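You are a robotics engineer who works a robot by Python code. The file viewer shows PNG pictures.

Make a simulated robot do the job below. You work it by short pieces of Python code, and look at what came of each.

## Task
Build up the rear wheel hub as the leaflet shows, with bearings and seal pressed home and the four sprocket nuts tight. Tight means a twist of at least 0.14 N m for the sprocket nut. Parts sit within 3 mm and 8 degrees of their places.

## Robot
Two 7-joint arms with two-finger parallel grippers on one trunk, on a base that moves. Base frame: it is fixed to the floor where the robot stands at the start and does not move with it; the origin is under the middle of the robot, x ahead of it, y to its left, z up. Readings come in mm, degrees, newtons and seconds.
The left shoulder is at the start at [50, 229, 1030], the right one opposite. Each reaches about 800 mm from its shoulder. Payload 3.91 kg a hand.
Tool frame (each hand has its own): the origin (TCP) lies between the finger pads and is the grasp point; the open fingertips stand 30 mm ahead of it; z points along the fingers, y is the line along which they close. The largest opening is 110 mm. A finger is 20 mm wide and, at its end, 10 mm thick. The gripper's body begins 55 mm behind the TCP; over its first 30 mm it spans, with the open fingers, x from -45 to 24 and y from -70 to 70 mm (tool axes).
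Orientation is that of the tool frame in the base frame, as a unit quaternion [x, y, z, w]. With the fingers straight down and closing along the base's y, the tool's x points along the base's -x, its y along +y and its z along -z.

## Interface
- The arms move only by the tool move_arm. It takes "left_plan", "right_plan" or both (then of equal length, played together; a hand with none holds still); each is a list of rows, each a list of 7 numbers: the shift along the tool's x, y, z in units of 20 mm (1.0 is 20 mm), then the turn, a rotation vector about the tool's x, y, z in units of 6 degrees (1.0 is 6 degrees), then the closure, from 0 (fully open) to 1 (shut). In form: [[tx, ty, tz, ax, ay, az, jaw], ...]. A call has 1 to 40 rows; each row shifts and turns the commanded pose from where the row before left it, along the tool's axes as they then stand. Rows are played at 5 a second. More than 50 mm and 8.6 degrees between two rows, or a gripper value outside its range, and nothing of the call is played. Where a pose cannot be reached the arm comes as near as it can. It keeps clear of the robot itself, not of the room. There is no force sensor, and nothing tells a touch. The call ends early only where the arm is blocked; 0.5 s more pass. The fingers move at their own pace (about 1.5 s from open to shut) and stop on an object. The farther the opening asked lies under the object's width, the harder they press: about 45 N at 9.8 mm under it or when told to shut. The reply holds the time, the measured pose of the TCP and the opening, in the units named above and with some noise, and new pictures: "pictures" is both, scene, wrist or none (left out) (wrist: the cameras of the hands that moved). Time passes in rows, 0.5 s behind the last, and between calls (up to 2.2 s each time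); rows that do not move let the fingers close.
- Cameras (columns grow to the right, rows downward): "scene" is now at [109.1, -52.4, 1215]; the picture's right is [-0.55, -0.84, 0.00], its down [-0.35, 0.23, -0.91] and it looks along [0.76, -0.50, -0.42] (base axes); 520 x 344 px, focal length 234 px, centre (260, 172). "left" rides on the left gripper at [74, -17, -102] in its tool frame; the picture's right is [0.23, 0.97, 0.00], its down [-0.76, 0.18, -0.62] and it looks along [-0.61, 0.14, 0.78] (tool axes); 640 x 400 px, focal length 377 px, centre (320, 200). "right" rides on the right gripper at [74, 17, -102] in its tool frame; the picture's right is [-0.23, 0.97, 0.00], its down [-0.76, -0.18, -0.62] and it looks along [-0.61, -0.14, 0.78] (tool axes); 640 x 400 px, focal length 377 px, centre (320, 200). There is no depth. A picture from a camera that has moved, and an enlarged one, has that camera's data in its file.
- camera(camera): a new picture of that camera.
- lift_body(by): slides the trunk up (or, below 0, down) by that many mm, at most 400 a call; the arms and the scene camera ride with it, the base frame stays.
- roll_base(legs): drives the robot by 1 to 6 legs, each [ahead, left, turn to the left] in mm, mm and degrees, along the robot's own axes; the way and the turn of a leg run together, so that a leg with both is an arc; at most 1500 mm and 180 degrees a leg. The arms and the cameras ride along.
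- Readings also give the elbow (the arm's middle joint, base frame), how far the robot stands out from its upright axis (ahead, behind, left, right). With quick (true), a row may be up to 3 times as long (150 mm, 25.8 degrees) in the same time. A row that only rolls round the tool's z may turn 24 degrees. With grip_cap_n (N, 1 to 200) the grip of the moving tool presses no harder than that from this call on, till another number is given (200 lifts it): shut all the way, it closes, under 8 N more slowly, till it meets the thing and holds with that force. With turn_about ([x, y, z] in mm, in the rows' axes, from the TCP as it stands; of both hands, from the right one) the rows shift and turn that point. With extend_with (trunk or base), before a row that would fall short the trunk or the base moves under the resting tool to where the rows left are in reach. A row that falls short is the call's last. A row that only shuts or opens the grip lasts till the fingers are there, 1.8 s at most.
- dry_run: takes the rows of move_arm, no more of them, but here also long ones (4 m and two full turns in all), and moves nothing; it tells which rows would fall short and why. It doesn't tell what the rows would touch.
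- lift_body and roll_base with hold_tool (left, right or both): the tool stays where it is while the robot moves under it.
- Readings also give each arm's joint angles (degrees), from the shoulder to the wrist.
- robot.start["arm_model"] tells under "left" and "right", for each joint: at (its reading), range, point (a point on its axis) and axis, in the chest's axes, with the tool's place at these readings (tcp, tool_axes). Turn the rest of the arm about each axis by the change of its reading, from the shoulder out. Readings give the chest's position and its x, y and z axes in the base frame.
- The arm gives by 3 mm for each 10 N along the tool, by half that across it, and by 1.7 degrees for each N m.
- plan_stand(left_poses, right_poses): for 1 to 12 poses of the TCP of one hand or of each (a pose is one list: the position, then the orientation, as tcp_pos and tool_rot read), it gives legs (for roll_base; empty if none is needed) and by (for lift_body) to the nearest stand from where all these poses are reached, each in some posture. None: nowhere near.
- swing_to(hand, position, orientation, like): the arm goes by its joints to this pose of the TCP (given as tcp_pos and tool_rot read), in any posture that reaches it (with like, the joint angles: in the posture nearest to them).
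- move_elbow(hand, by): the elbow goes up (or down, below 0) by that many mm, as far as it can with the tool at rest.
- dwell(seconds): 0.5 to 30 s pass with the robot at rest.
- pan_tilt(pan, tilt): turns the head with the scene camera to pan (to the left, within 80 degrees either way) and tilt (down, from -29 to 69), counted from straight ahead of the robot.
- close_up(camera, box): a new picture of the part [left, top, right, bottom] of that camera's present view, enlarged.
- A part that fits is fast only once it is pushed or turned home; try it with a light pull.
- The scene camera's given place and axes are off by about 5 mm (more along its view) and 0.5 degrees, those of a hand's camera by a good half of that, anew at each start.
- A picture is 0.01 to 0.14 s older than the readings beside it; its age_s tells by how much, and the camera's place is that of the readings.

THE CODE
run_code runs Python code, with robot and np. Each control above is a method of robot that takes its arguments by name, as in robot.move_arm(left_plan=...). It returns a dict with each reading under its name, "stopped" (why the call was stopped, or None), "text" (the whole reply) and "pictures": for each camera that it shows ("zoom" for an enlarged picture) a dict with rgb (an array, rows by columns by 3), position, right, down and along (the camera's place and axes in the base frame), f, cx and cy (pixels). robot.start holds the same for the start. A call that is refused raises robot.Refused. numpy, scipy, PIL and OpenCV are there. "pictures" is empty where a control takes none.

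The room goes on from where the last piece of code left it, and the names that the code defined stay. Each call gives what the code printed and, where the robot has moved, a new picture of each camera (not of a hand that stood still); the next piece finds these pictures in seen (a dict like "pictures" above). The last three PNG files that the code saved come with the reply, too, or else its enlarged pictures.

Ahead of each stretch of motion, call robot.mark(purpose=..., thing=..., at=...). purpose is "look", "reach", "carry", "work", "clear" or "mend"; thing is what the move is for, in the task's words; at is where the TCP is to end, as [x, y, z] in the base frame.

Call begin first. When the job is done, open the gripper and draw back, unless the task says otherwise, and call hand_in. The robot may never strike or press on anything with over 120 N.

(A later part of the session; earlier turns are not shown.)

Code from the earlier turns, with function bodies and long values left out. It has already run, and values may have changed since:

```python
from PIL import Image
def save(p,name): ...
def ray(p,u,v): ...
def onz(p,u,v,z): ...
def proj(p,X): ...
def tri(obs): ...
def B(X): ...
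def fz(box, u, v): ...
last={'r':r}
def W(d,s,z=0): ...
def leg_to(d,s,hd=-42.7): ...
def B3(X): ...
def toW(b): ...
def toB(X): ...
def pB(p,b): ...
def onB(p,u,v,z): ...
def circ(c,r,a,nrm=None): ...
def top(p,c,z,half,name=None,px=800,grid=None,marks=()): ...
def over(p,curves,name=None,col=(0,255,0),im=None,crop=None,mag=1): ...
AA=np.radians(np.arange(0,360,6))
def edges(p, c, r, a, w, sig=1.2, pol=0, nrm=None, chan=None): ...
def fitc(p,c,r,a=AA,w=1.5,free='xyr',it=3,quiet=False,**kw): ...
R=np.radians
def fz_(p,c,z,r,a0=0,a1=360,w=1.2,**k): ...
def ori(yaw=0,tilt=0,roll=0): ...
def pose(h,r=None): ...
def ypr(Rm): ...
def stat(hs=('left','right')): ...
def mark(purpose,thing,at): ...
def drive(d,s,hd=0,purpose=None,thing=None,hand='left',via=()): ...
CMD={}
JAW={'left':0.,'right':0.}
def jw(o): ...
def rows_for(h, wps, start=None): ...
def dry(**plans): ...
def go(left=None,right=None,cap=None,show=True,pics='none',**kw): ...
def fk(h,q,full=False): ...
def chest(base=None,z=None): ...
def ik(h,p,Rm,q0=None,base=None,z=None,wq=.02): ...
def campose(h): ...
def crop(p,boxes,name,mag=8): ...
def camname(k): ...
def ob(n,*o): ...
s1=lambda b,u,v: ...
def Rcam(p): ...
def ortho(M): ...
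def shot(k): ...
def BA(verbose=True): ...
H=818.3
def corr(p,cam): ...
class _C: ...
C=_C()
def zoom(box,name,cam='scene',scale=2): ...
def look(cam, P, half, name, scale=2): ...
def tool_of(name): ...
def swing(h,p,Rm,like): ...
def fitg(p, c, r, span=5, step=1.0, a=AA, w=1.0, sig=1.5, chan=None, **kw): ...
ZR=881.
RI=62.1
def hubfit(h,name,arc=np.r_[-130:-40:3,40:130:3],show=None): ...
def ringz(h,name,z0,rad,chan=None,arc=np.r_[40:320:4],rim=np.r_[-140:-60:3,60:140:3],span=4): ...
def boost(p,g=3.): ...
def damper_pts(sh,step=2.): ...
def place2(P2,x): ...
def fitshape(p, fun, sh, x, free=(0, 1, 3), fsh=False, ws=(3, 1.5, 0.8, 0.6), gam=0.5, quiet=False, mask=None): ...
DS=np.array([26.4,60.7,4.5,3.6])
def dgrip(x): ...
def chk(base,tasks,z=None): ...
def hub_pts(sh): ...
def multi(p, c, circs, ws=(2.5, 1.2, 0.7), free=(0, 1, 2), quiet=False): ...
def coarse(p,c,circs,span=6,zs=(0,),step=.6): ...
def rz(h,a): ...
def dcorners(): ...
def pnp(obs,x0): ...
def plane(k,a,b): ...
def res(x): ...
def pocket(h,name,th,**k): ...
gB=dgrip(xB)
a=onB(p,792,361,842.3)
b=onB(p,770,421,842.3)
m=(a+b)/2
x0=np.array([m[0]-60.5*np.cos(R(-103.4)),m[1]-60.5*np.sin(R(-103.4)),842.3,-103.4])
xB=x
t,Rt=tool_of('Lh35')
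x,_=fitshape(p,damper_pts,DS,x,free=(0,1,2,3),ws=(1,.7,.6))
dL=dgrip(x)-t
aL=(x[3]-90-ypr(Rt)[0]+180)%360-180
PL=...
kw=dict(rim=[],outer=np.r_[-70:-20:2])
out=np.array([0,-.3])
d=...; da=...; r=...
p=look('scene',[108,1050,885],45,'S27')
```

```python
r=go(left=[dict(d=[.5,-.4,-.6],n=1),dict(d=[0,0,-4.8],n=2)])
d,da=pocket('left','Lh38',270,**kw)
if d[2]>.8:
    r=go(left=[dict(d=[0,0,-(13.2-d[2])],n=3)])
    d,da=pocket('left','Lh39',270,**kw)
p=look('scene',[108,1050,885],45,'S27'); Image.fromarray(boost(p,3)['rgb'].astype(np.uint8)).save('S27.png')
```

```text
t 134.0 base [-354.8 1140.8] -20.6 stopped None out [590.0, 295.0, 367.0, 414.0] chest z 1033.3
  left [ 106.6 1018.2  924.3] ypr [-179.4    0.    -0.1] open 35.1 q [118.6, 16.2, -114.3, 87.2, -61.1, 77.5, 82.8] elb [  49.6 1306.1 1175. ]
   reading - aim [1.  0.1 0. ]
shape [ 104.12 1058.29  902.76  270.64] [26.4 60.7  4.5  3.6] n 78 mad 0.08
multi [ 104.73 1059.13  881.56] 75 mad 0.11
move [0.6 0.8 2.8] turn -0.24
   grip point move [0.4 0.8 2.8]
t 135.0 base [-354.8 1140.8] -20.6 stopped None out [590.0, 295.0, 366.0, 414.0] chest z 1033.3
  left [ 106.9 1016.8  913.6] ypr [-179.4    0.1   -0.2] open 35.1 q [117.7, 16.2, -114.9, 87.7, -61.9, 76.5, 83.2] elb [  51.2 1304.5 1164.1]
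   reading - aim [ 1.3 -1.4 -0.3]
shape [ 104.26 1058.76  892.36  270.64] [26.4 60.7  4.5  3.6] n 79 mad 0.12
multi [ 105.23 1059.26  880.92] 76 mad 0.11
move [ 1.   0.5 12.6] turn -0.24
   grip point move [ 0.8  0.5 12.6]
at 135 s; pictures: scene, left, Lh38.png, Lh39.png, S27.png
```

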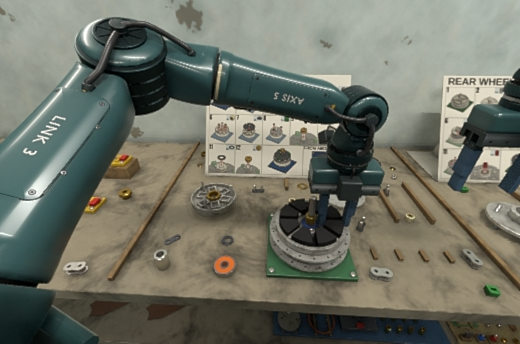

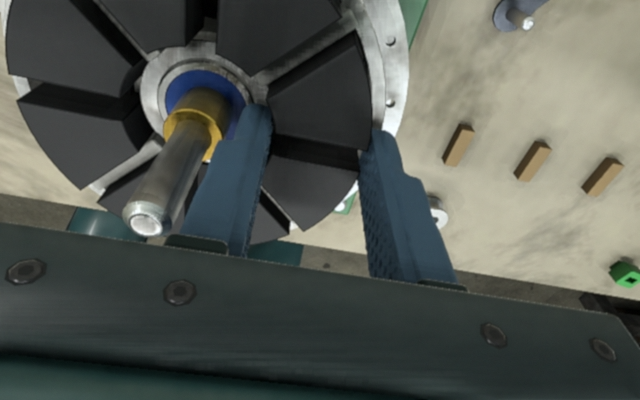

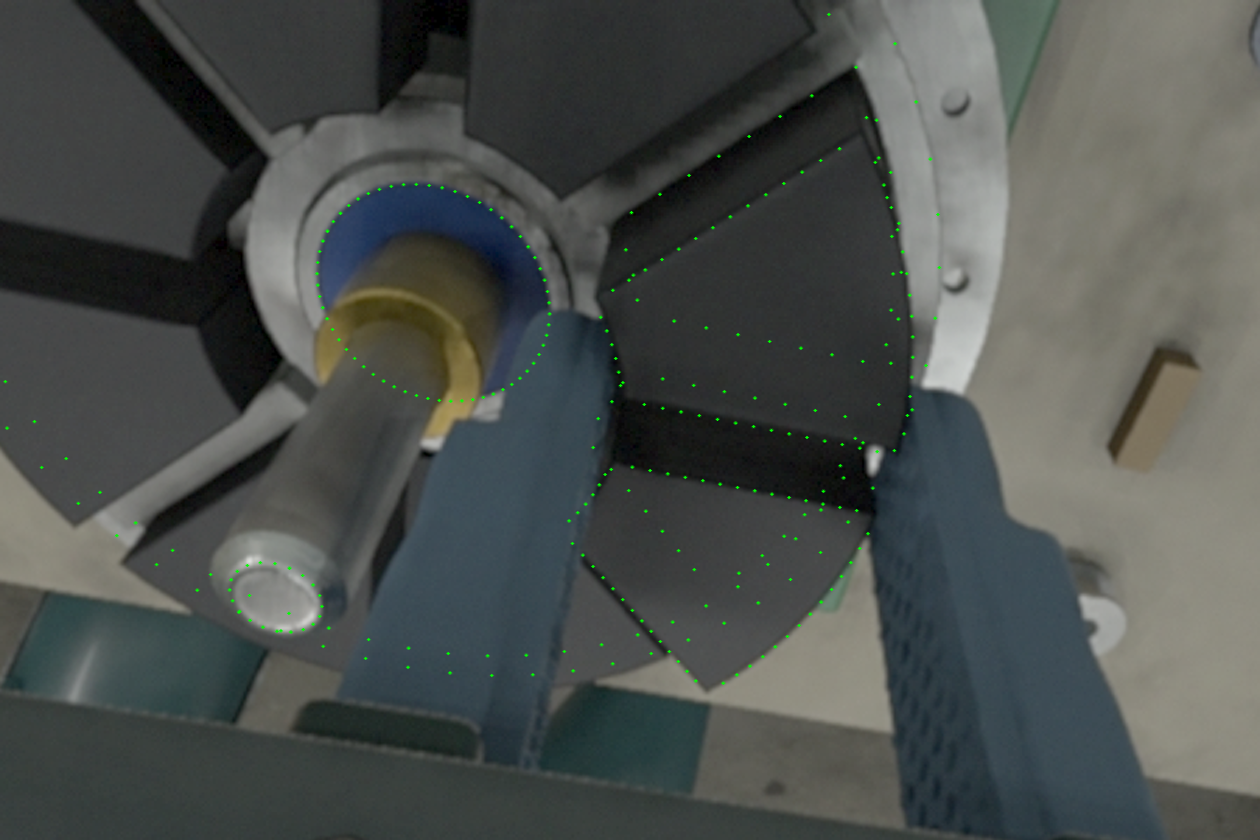

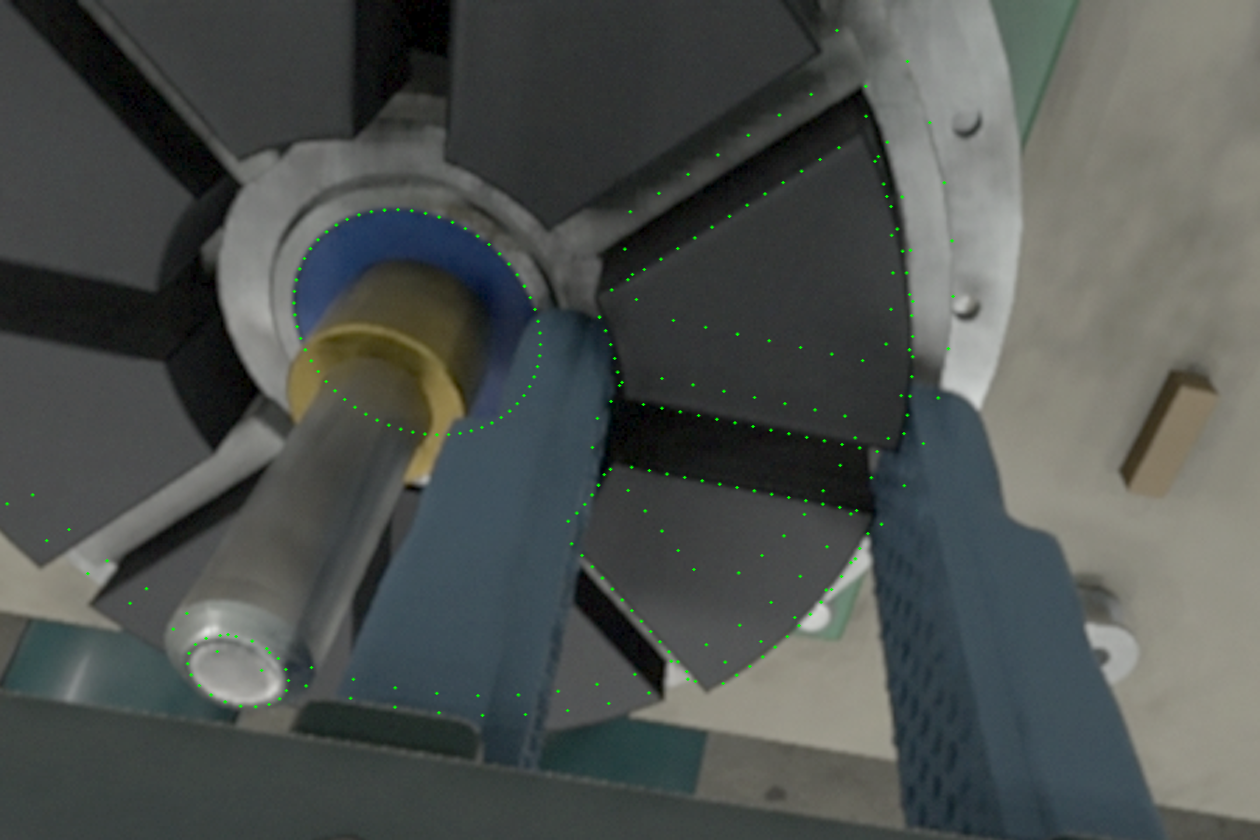

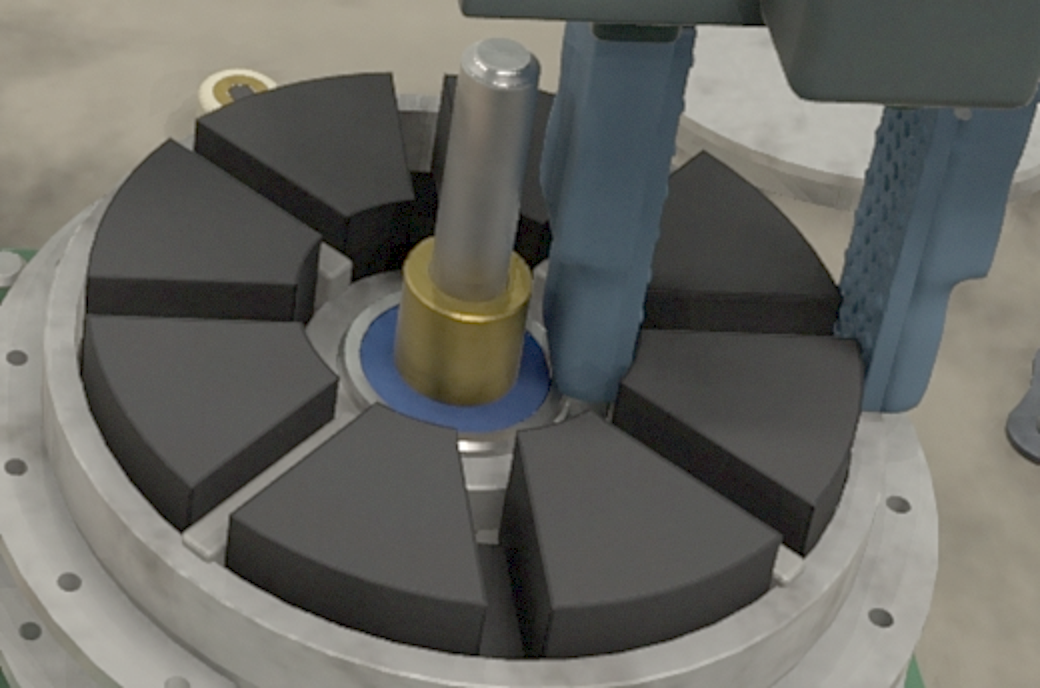

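```python
mark('clear','damper',[108,1017,990])
r=go(left=[dict(n=1,o=41)],show=False)
r=go(left=[dict(d=[0,-.8,14],n=2),dict(d=[0,-1,62],n=2)])
p=look('scene',[108,1061,885],55,'S28')
for th in (0,90,180,270): fitshape(p,damper_pts,DS,[108.3,1061,892.3,th+.4],ws=(2.5,1.5,1,.7))
c=multi(p,coarse(p,[108.3,1061,ZR],[(15.3,-2.05,np.r_[90:270:4],[-1,0,1]),(3.9,61.7,np.arange(0,360,10),None)],zs=(-2,0,2)),[(15.3,-2.05,np.r_[90:270:4],[-1,0,1]),(3.9,61.7,np.arange(0,360,10),None),(RI,0,np.r_[120:240:3],None)],ws=(1,.7,.5))
p=C['L_car']; cc=np.array([181.9,581.55]); cur=[]
def fz_(p,c,z,r,a0=0,a1=360,w=1.5,free='zr',**k):
    c2,rr=fitc(p,[c[0],c[1],z],r,R(np.arange(a0,a1,4)),w=w,free=free,**k); cur.append(circ(c2,rr,AA)); return c2,rr
cb,rb=fitg(p,[cc[0],cc[1],861],21.4,span=4); cur.append(circ(cb,rb,AA))
print([onB(p,u,v,843.5) for u,v in [(492,180),(800,212),(495,428),(770,455)]])
fz_(p,cb,843.5,62,-110,110,w=2.5); fz_(p,cb,861,27.7,-100,100); fz_(p,cb,843.5,21.4,-50,50,w=2.5,free='z'); fz_(p,cb,843.5,10.6,-90,90,w=2)
over(p,cur,'a',crop=(300,0,1000,600),mag=1.6)
```

```text
t 136.9 base [-354.8 1140.8] -20.6 stopped None out [590.0, 295.0, 364.0, 414.0] chest z 1033.3
  left [ 107.  1017.5  990.8] ypr [-179.4    0.1   -0.2] open 41.1 q [123.1, 15.7, -110.3, 82.2, -57.0, 85.7, 80.3] elb [  36.9 1309.1 1194. ]
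   reading - aim [1.4 1.1 0.9]
shape [ 107.74 1060.49  892.3     0.49] [26.4 60.7  4.5  3.6] n 82 mad 0.09
shape [ 107.9  1059.93  892.3    90.65] [26.4 60.7  4.5  3.6] n 95 mad 0.10
shape [ 107.79 1059.9   892.3   180.69] [26.4 60.7  4.5  3.6] n 91 mad 0.09
shape [ 107.51 1060.18  892.3   270.29] [26.4 60.7  4.5  3.6] n 95 mad 0.10
multi [ 107.36 1060.1   883.25] 114 mad 0.16
circle [183.18 582.13 861.  ] dia 42.75 n 60 mad 0.05
[array([153.1, 545.5, 843.5]), array([145.3, 610.7, 843.5]), array([218.1, 552.7, 843.5]), array([210.9, 617.2, 843.5])]
circle [183.18 582.13 842.04] dia 126.68 n 54 mad 0.17
circle [183.18 582.13 861.04] dia 54.37 n 50 mad 0.08
circle [183.18 582.13 842.15] dia 42.80 n 25 mad 0.07
circle [183.18 582.13 842.  ] dia 20.81 n 45 mad 0.03
at 137 s; pictures: scene, left, S28.png, a.png
```

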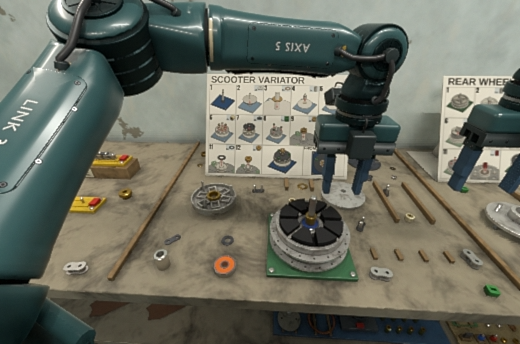

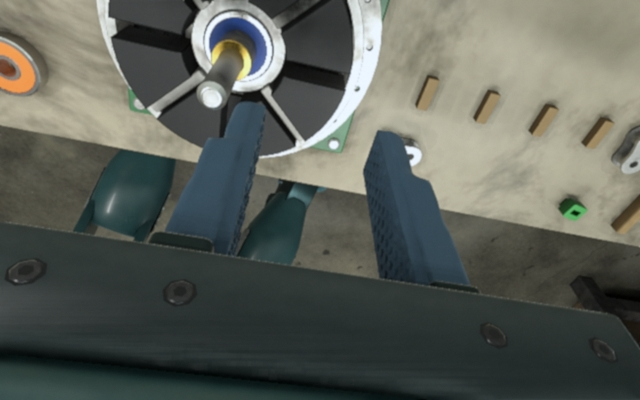

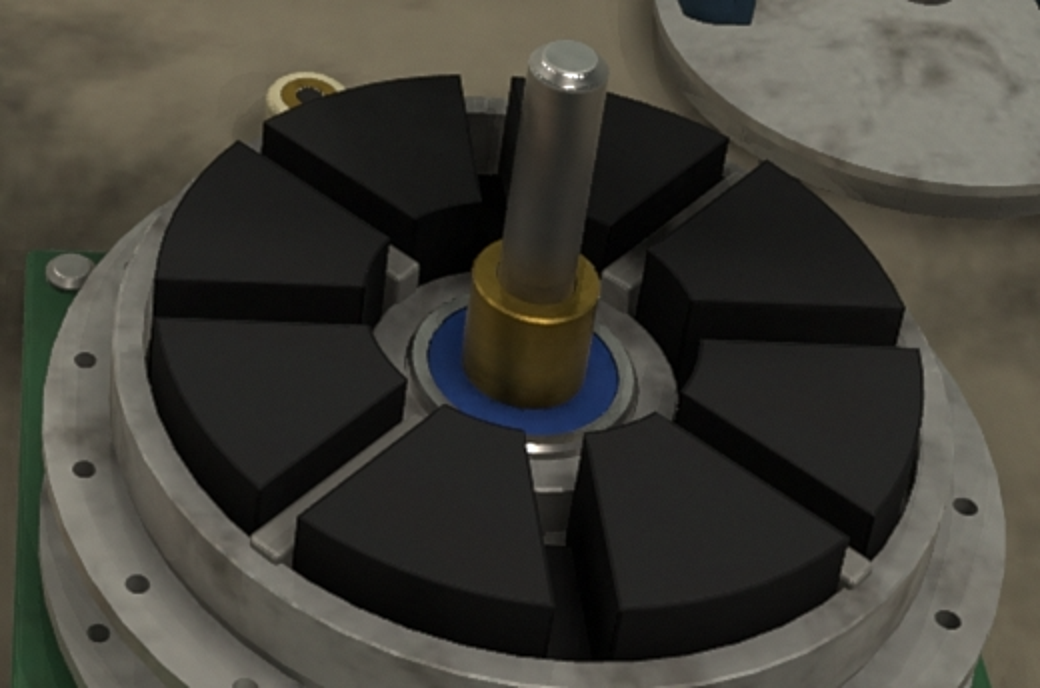

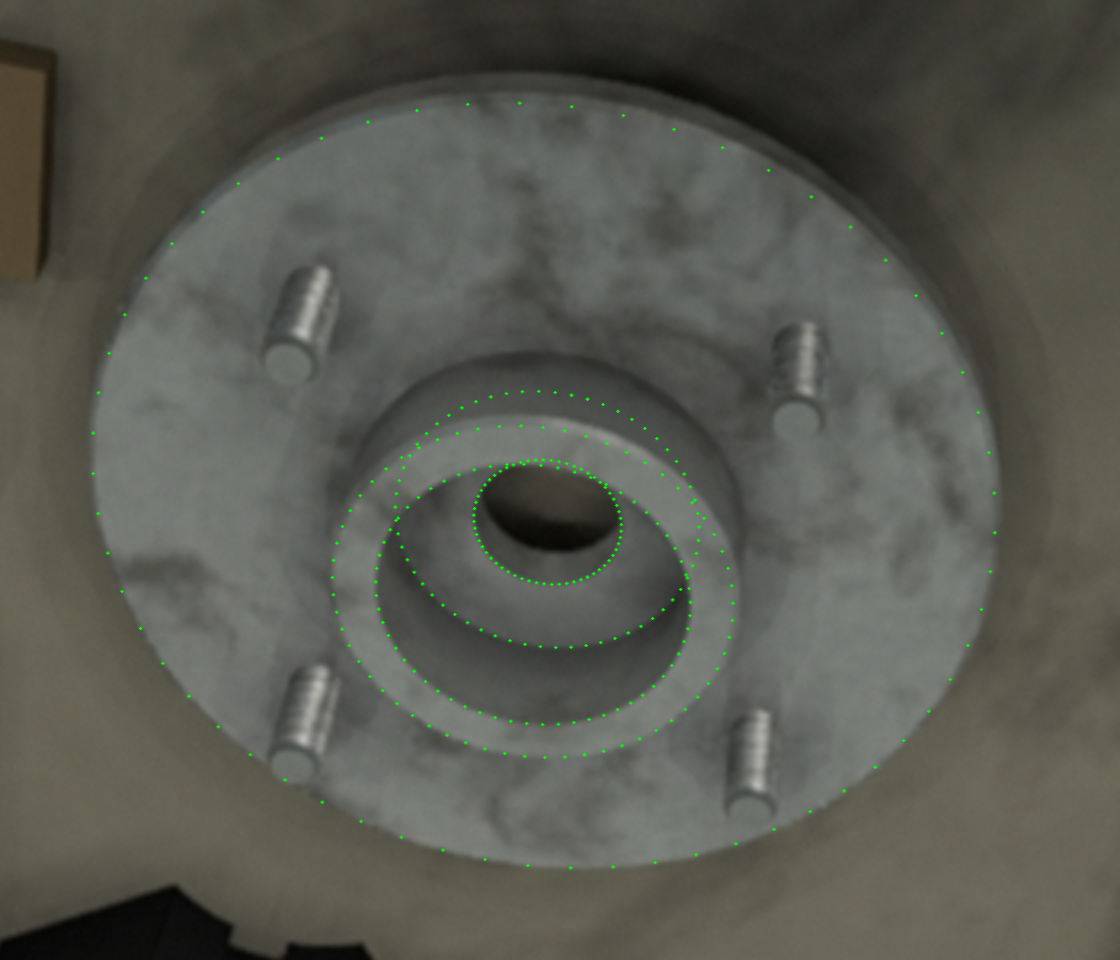

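```python
p=C['S3_a']; cs_,rs=fitg(p,onB(p,150,122,825.3),10,span=4); SEAL=cs_; print(onB(p,150,122,825.3))
co,ro=fitc(p,cs_,20.6,R(np.arange(-80,80,4)),free='r',w=1.2); over(p,[circ(cs_,rs,AA),circ(cs_,ro,AA),circ([cs_[0],cs_[1],H],ro,AA)],'a',crop=(0,40,300,240),mag=3)
CAR=np.array([182.5,581.8,861.])
chk([-340,500,10],[('seal','right',SEAL+[0,0,25],0),('sealhi','right',SEAL+[0,0,75],0),('car','left',CAR+[0,0,14],96),('carhi','left',CAR+[0,0,120],96)])
mark('reach','carrier and seal',[150,1150,1015])
r=go(left=[dict(p=[150,1130,1015],R=ori(66),o=76)])
r=drive(-338,500,10,'reach','carrier and seal','left')
r=robot.pan_tilt(pan=-5,tilt=32); last['r']=r
```

```text
circle [307.54 350.19 825.3 ] dia 20.87 n 60 mad 0.09
[309.6 350.1 825.3]
circle [307.54 350.19 825.3 ] dia 40.62 n 40 mad 0.15
base [-340, 500, 10]
   seal right [  94.   29.  -97.   54.  -84.   88. -146.] err 0.0
   sealhi right [  99.   29.  -96.   52.  -83.   93. -147.] err 0.0
   car left [ 102.    4. -104.   65.  -74.   84.  -36.] err 0.0
   carhi left [111.   2. -99.  58. -68.  95. -39.] err 0.0
t 140.1 base [-354.8 1140.8] -20.6 stopped None out [590.0, 295.0, 460.0, 414.0] chest z 1033.5
  left [ 150.2 1129.5 1015.5] ypr [65.9 -0.2 -0.2] open 76.2 q [116.9, 35.8, -96.9, 89.1, -68.5, 99.0, -40.1] elb [  51.7 1407.2 1150.4]
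   reading - aim [ 0.2 -0.5  0.5]
t 146.3 base [-336.7  493. ] 10.5 stopped None out [590.0, 295.0, 460.0, 414.0] chest z 1033.6
  left [ 103.8  745.5 1014.7] ypr [97.  -0.1 -0.1] open 76.2 q [116.9, 35.7, -97.0, 89.0, -68.4, 99.0, -39.8] elb [-125.6  929.8 1147.8]
  right [ 228.7  434.9 1012.1] ypr [31.   0.  -0.1] open 70.4 q [107.4, 26.5, -87.1, 69.3, -79.0, 105.3, -155.8] elb [  46.7  211.3 1119.1]
at 148 s; pictures: scene, right, left, a.png
```

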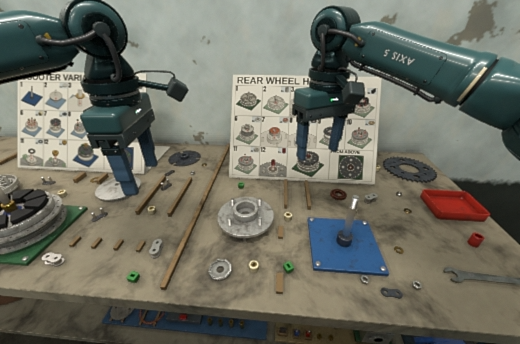

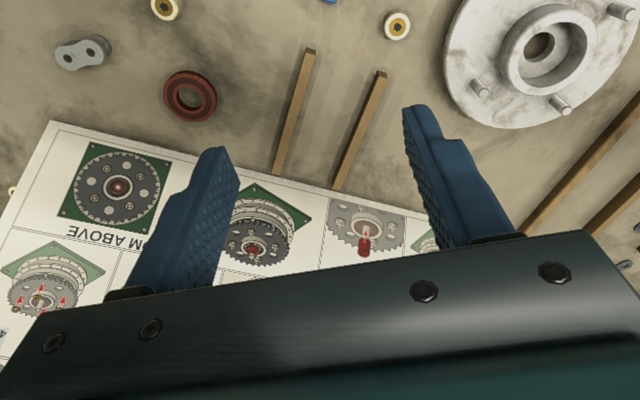

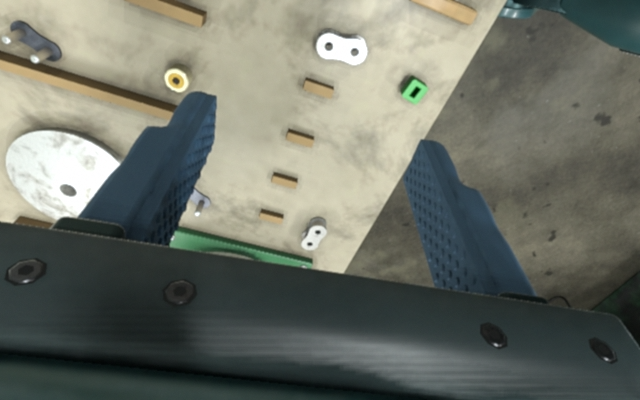

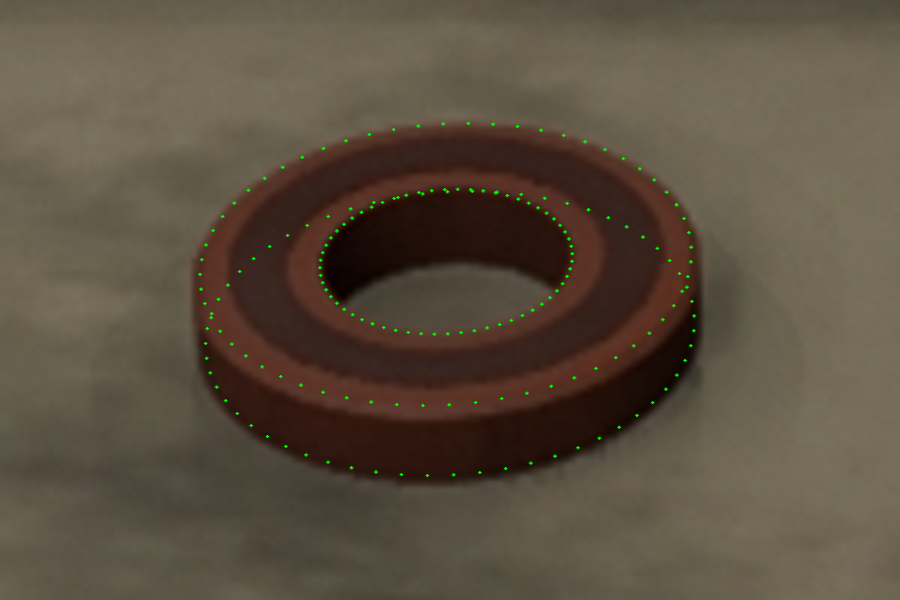

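```python
import inspect
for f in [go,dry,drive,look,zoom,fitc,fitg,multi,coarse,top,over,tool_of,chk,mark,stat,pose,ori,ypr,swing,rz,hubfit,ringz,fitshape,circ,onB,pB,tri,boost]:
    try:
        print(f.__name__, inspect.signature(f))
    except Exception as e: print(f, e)
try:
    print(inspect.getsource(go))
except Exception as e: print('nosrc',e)
stat()
print(CMD,JAW)
p=zoom([0,0,520,344],'S_now','scene')
```

```text
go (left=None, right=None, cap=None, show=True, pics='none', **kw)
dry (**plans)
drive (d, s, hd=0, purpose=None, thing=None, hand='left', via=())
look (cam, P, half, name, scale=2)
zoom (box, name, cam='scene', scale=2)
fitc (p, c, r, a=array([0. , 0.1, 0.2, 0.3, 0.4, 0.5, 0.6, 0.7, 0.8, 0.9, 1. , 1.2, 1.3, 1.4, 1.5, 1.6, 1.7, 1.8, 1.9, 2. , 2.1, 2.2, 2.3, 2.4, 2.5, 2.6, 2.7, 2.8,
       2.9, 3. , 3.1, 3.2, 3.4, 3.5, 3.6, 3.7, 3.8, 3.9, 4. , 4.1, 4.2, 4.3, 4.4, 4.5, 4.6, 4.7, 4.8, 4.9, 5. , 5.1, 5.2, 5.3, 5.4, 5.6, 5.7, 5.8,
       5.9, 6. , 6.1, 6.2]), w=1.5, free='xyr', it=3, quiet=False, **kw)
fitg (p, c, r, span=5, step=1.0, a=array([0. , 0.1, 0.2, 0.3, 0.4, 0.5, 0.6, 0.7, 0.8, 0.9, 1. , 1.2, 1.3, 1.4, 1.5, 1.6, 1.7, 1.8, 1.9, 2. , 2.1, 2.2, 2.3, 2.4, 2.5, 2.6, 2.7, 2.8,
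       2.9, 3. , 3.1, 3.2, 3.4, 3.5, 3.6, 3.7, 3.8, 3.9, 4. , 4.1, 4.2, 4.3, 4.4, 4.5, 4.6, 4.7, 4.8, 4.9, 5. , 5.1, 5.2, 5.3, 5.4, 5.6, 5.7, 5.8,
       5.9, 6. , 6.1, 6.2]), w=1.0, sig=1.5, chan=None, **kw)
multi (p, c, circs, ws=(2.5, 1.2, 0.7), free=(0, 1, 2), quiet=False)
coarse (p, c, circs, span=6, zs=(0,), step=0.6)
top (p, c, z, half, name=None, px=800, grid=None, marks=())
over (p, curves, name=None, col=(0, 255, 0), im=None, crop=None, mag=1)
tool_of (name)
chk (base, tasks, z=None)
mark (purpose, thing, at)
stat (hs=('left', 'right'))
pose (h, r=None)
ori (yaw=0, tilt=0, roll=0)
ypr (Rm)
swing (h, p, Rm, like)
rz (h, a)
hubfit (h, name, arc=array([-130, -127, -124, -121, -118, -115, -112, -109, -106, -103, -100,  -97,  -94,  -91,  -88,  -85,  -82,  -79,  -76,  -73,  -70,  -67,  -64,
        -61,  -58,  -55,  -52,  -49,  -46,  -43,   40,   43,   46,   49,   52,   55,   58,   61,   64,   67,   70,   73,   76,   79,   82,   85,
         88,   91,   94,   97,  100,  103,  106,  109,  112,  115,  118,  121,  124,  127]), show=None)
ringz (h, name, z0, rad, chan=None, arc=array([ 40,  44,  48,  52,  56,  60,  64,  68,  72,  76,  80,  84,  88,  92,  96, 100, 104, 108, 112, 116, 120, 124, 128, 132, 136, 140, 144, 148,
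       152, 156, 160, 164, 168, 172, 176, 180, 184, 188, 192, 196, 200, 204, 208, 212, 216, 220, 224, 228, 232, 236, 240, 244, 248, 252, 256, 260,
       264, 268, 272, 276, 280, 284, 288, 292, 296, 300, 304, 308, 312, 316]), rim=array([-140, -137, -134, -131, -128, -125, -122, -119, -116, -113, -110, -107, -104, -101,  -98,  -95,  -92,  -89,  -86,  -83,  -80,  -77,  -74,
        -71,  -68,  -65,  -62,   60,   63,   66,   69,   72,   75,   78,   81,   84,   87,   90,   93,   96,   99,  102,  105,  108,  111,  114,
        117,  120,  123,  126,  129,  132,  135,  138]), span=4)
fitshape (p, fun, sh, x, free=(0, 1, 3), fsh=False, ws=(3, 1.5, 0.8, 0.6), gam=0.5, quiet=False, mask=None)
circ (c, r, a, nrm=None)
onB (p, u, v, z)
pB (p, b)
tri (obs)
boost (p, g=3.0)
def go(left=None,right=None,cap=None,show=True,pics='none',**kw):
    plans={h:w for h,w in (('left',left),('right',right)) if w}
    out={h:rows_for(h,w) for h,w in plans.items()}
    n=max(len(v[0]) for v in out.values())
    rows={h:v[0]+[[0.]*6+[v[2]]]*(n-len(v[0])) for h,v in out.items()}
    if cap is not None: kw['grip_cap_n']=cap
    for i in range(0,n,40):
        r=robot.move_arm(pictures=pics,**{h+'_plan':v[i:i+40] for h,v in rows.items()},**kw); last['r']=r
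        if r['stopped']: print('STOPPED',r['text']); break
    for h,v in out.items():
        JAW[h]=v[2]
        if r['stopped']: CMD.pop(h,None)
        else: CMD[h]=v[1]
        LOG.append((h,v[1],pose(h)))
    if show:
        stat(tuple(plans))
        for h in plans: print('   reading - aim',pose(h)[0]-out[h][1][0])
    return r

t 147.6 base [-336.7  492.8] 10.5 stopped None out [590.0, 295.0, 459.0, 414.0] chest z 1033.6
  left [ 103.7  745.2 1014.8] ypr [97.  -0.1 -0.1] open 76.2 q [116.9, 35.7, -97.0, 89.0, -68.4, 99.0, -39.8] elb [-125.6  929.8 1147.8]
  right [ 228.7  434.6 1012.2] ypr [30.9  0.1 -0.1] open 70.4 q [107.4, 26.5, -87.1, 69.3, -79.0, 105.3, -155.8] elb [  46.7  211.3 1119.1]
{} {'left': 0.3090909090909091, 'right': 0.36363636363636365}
at 148 s; pictures: S_now.png
```

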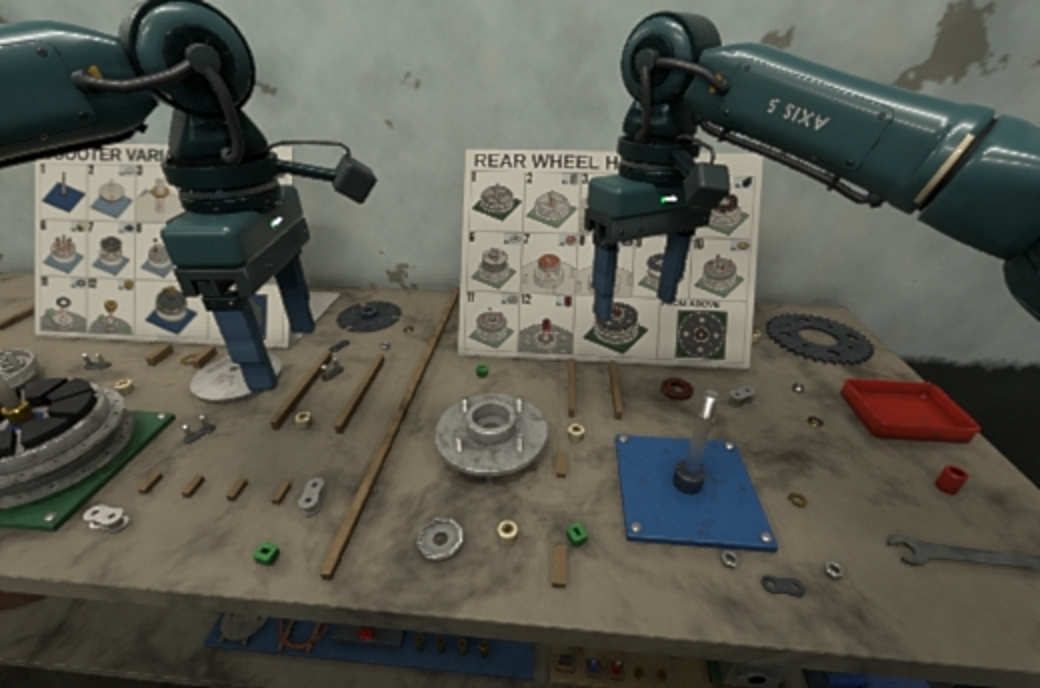

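```python
p=zoom([228,120,315,182],'S_lf1','scene',scale=2)
p=zoom([295,85,385,185],'S_lf2','scene',scale=2)
print([k for k in C.keys()])
```

```text
Traceback (most recent call last):
  File "code92", line 4, in <module>
    print([k for k in C.keys()])
                      ^^^^^^
AttributeError: '_C' object has no attribute 'keys'
at 148 s; pictures: S_lf1.png, S_lf2.png
```

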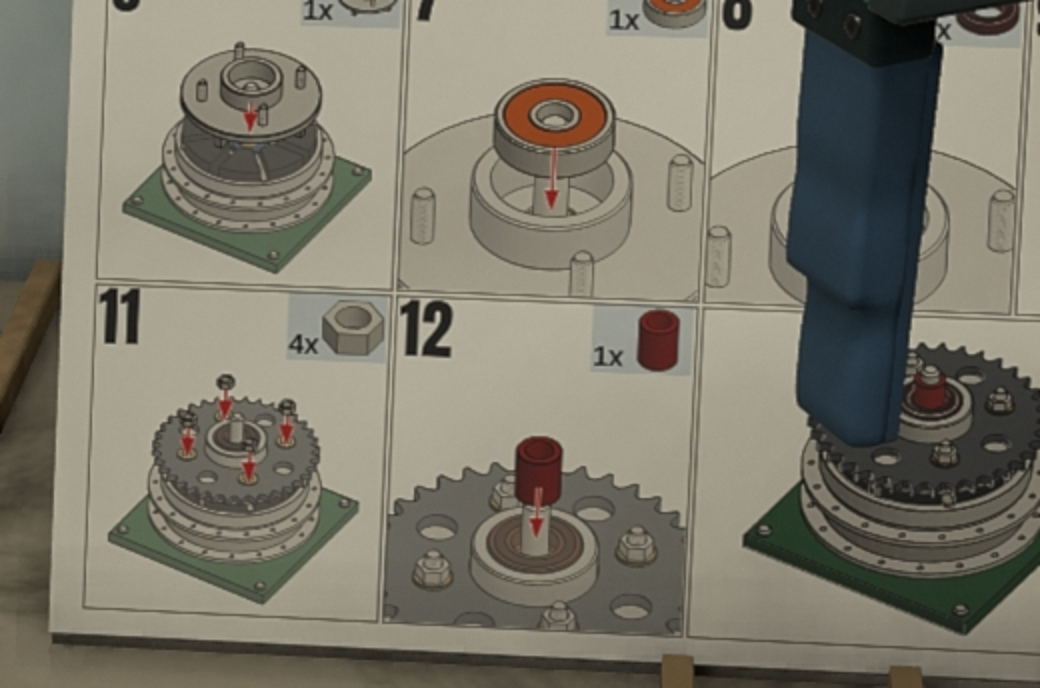

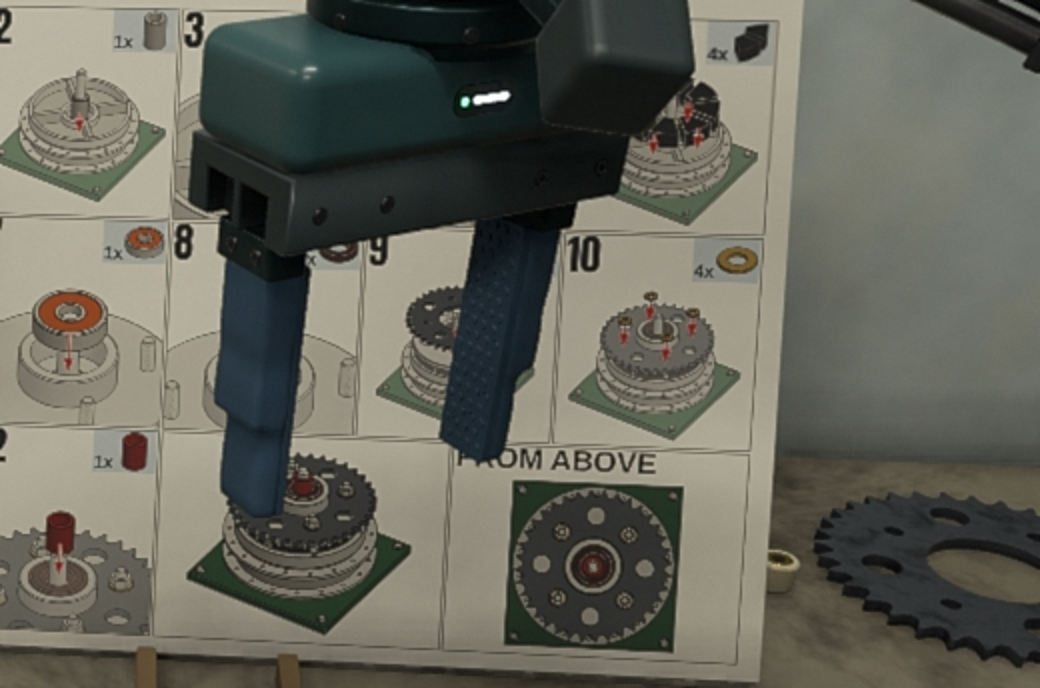

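```python
mark('reach','sprocket carrier',[CAR[0],CAR[1],875])
L=[dict(p=[CAR[0],CAR[1],950],R=ori(96.15),o=72,n=5),dict(p=[CAR[0],CAR[1],912],n=2)]
Rr=[dict(p=[SEAL[0],SEAL[1],930],R=ori(0),o=58,n=5),dict(p=[SEAL[0],SEAL[1],878],n=2)]
dry(left=L,right=Rr)
go(left=L,right=Rr)
pl=look('left',[CAR[0],CAR[1],850],85,'L_car')
pr=look('right',[SEAL[0],SEAL[1],825],45,'R_seal')
```

```text
7 rows: every row is in reach
t 149.6 base [-336.7  492.8] 10.5 stopped None out [654.0, 295.0, 307.0, 428.0] chest z 1034.0
  left [183.3 584.3 912.9] ypr [96.5 -0.   0. ] open 72.1 q [104.6, 5.6, -100.6, 65.8, -73.0, 87.9, -35.4] elb [ -32.8  791.2 1107.1]
  right [309.5 351.2 878. ] ypr [ 0.4 -0.4  0.1] open 58.5 q [94.7, 30.2, -92.3, 55.4, -86.4, 92.5, -144.5] elb [  52.1  191.7 1056.4]
   reading - aim [0.8 2.5 0.9]
   reading - aim [2. 1. 0.]
at 150 s; pictures: scene, right, left, L_car.png, R_seal.png
```

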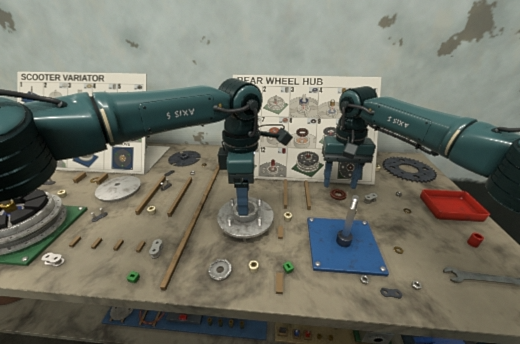

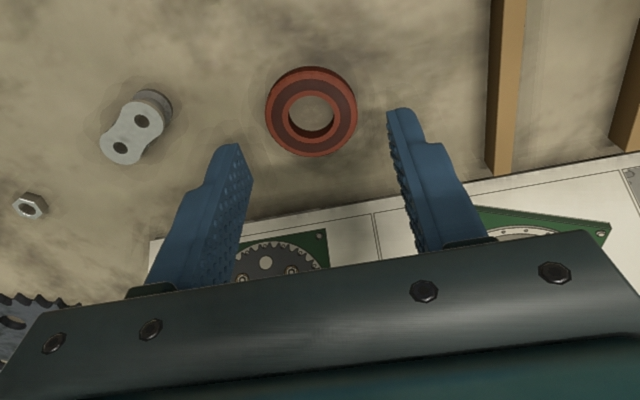

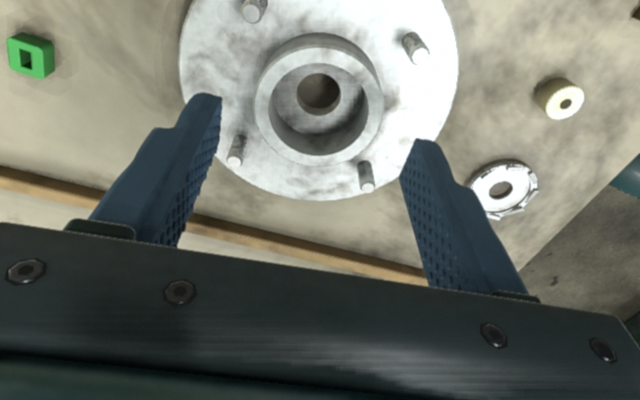

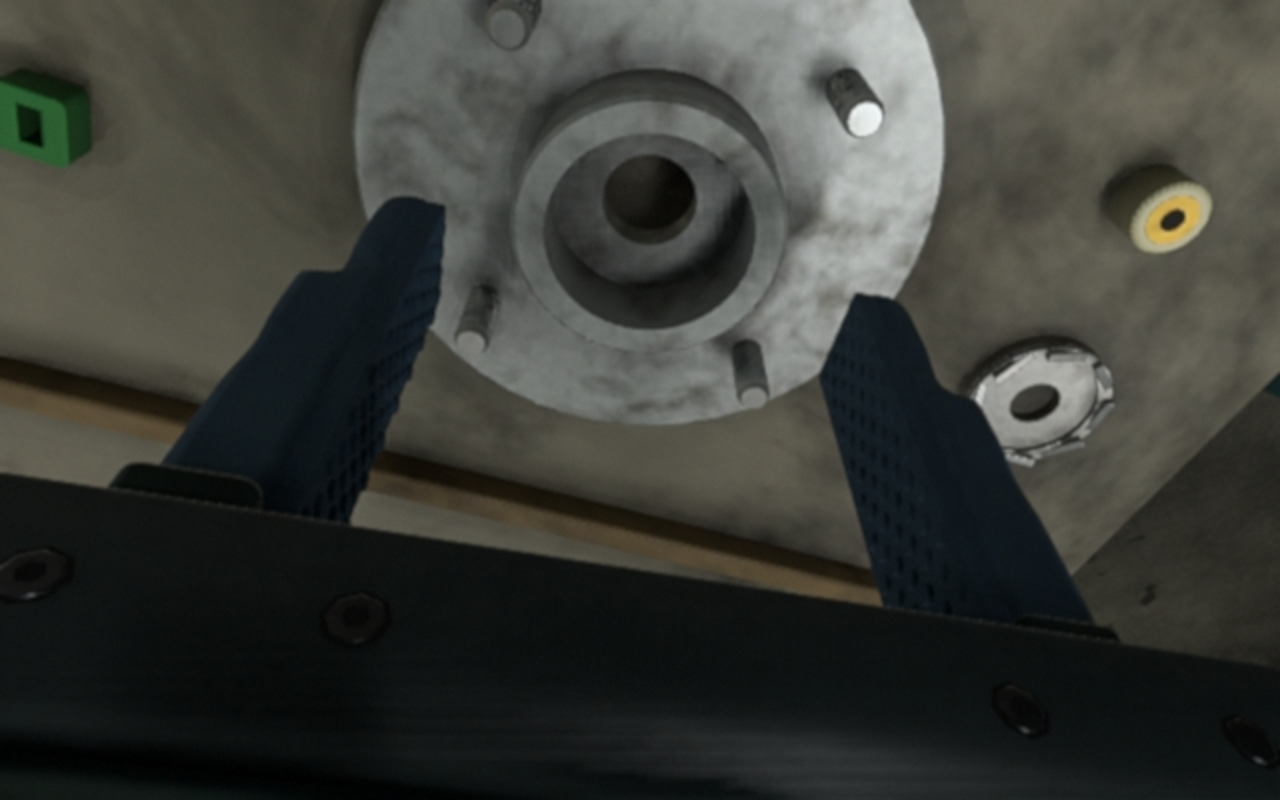

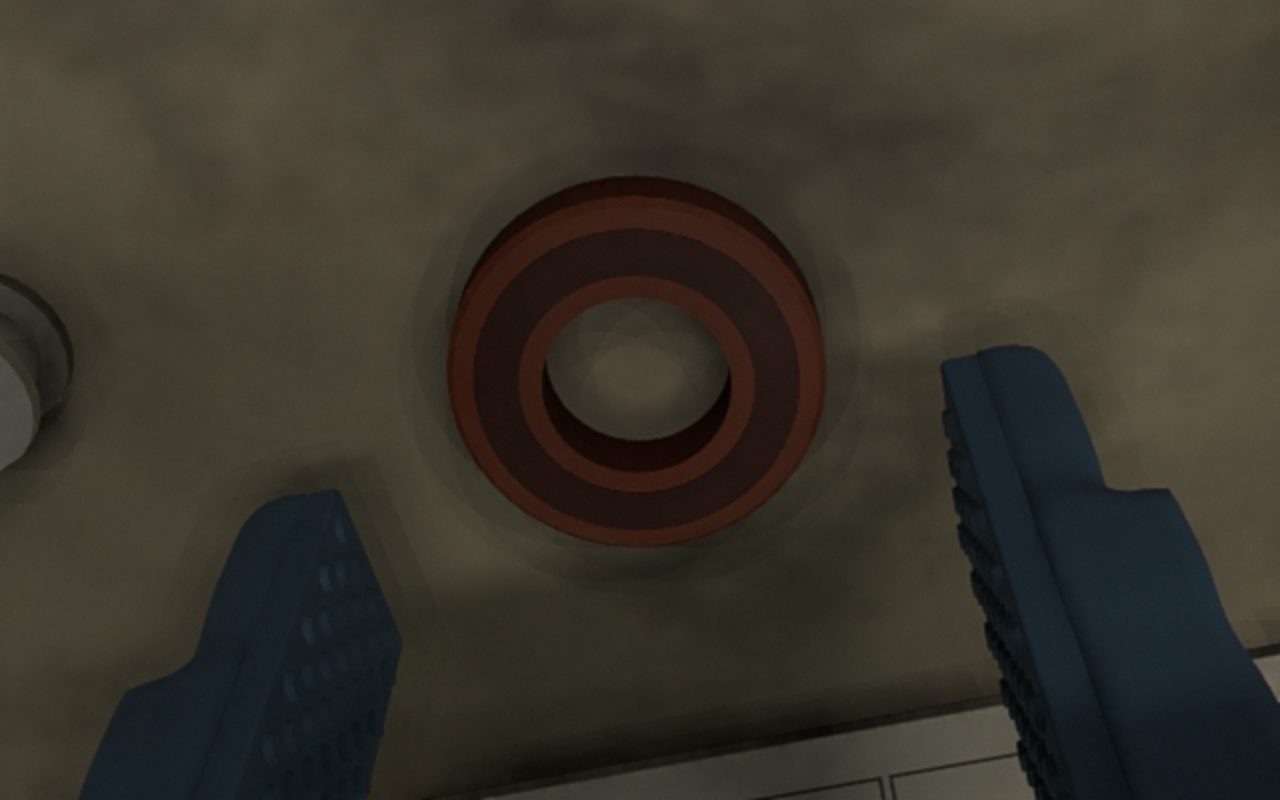

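```python
c1,r1=fitg(pl,[CAR[0],CAR[1],861],21.4,span=5,free='xyr')
c2,r2=fitg(pl,[CAR[0],CAR[1],861],21.4,span=5,free='xyz')
c3,r3=fitg(pl,[c1[0],c1[1],842],10.4,span=2,free='xyr')
print(tool_of('L_car')[0],ypr(tool_of('L_car')[1]))
s1,q1=fitg(pr,[SEAL[0],SEAL[1],825.3],13,span=5,free='xyr',w=1.2)
s2,q2=fitc(pr,s1,18.3,free='xyr',w=1.2)
s3,q3=fitc(pr,s1,21,a=R(np.arange(-80,81,4)),free='r',w=1.2)
print(tool_of('R_seal')[0],ypr(tool_of('R_seal')[1]))
over(pr,[circ(s1,q1,AA),circ(s2,q2,AA),circ(s1,21,AA),circ(s1-[0,0,7],21,AA)],'o1',crop=[400,140,880,600],mag=2)
st=[]
for k in range(4):
    a=R(45+6.15+90*k); c=np.array([c1[0]+46*np.cos(a),c1[1]+46*np.sin(a),862.7])
    cc,rr=fitg(pl,c,3,span=2,step=.5,free='xyr',w=.8); st.append(cc)
    print(k,np.linalg.norm(cc[:2]-c1[:2]),np.degrees(np.arctan2(cc[1]-c1[1],cc[0]-c1[0]))%90-45)
over(pl,[circ(c1,r1,AA),circ(c3,r3,AA),circ(c1,28,AA)]+[circ(s,3,AA[::4]) for s in st],'o2',crop=[340,0,960,450],mag=2)
```

```text
circle [180.31 581.98 861.  ] dia 42.77 n 59 mad 0.03
circle [180.29 582.03 860.89] dia 42.80 n 59 mad 0.04
circle [180.27 582.07 842.  ] dia 20.74 n 60 mad 0.06
[180.4 583.3 911.8] [96.6  0.1  0.1]
circle [306.01 350.18 825.3 ] dia 26.25 n 60 mad 0.02
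circle [306.04 350.16 825.3 ] dia 36.51 n 60 mad 0.02
circle [306.01 350.18 825.3 ] dia 41.66 n 41 mad 0.08
[308.6 351.8 878.5] [ 0.2 -0.3 -0. ]
circle [209.36 617.32 862.7 ] dia 5.74 n 41 mad 0.05
0 45.7470374809612 5.577217757678049
circle [144.49 610.76 862.7 ] dia 6.01 n 56 mad 0.09
1 45.944872609032814 6.22745809925064
circle [151.57 545.78 862.7 ] dia 6.04 n 60 mad 0.03
2 46.2229370437459 6.556052621118823
circle [216.21 552.68 862.7 ] dia 5.85 n 53 mad 0.03
3 46.341618394187506 5.778884298979548
at 150 s; pictures: o1.png, o2.png
```

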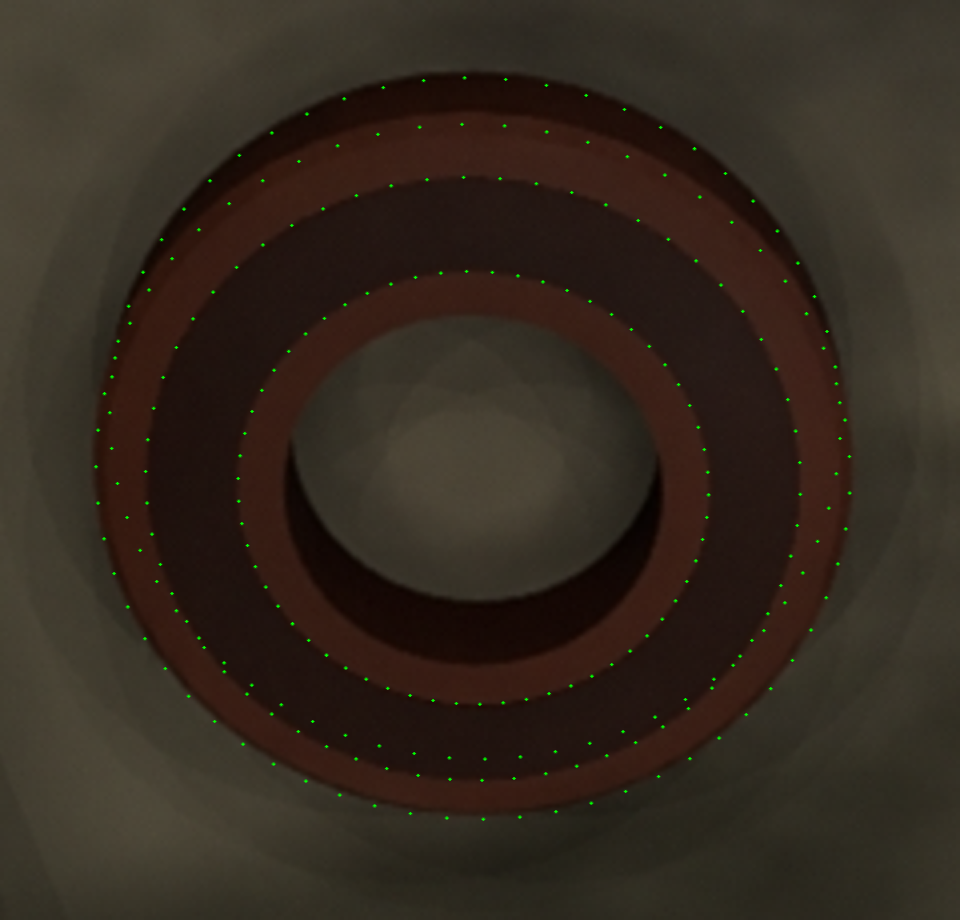

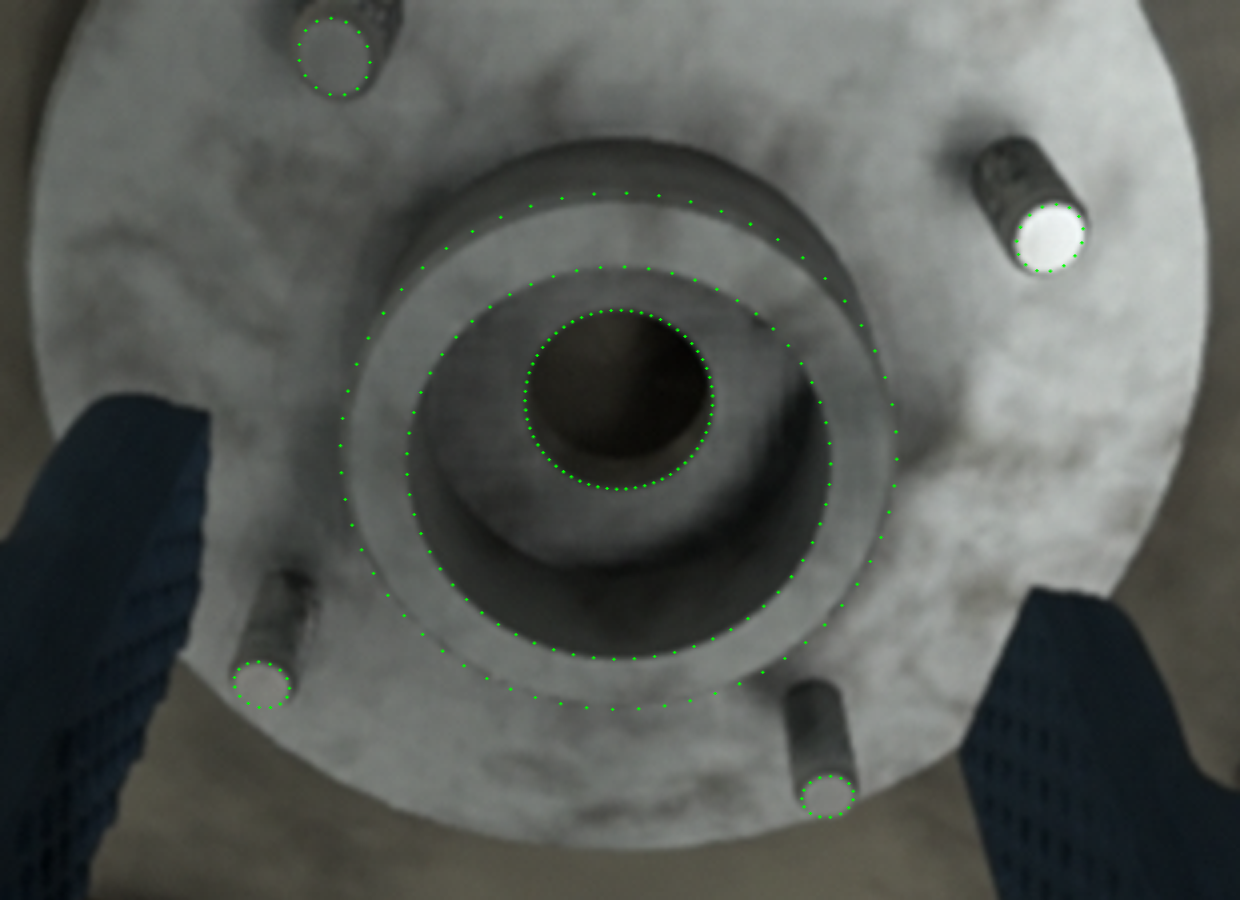

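```python
tl,Rl=tool_of('L_car'); tr,Rr_=tool_of('R_seal')
dl=np.array([c1[0],c1[1],875.5])-tl; dr=np.array([s1[0],s1[1],851.3])-tr
print(dl,dr)
Lw=[dict(d=[dl[0],dl[1],dl[2]+10],R=rz('left',-0.5),o=66,n=1),dict(d=[0,0,-10],n=1)]
Rw=[dict(d=[dr[0],dr[1],dr[2]+8],R=ori(0,0.3),o=52,n=1),dict(d=[0,0,-8],n=1)]
go(left=Lw,right=Rw)
pr=look('right',[SEAL[0],SEAL[1],825],40,'R_seal2')
s1b,_=fitg(pr,s1,13.12,span=3,free='xyz',w=1.2); s2b,_=fitc(pr,s1b,18.25,free='xyz',w=1.2)
tr,Rr_=tool_of('R_seal2'); print(tr,ypr(Rr_),Rr_.T@(s2b-tr))
```

```text
[ -0.1  -1.4 -36.3] [ -2.6  -1.7 -27.2]
t 150.8 base [-336.7  492.8] 10.5 stopped None out [650.0, 295.0, 308.0, 434.0] chest z 1034.0
  left [181.7 581.9 876.6] ypr [95.8  0.2 -0.1] open 65.6 q [101.3, 5.8, -102.2, 67.5, -75.4, 84.4, -35.0] elb [ -27.1  794.2 1092.3]
  right [307.4 349.3 850.1] ypr [0.2 0.1 0.3] open 51.8 q [92.1, 31.4, -92.8, 57.5, -87.5, 89.3, -143.6] elb [  57.3  180.8 1044.5]
   reading - aim [-0.7  1.4  0.9]
   reading - aim [ 2.5  0.7 -0.7]
circle [307.12 348.99 825.59] dia 26.24 n 60 mad 0.03
circle [307.08 348.99 825.72] dia 36.50 n 60 mad 0.02
[307.4 349.1 850.4] [0.2 0.1 0.1] [ 0.4 -0.2 24.7]
at 151 s; pictures: scene, right, left, R_seal2.png
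```

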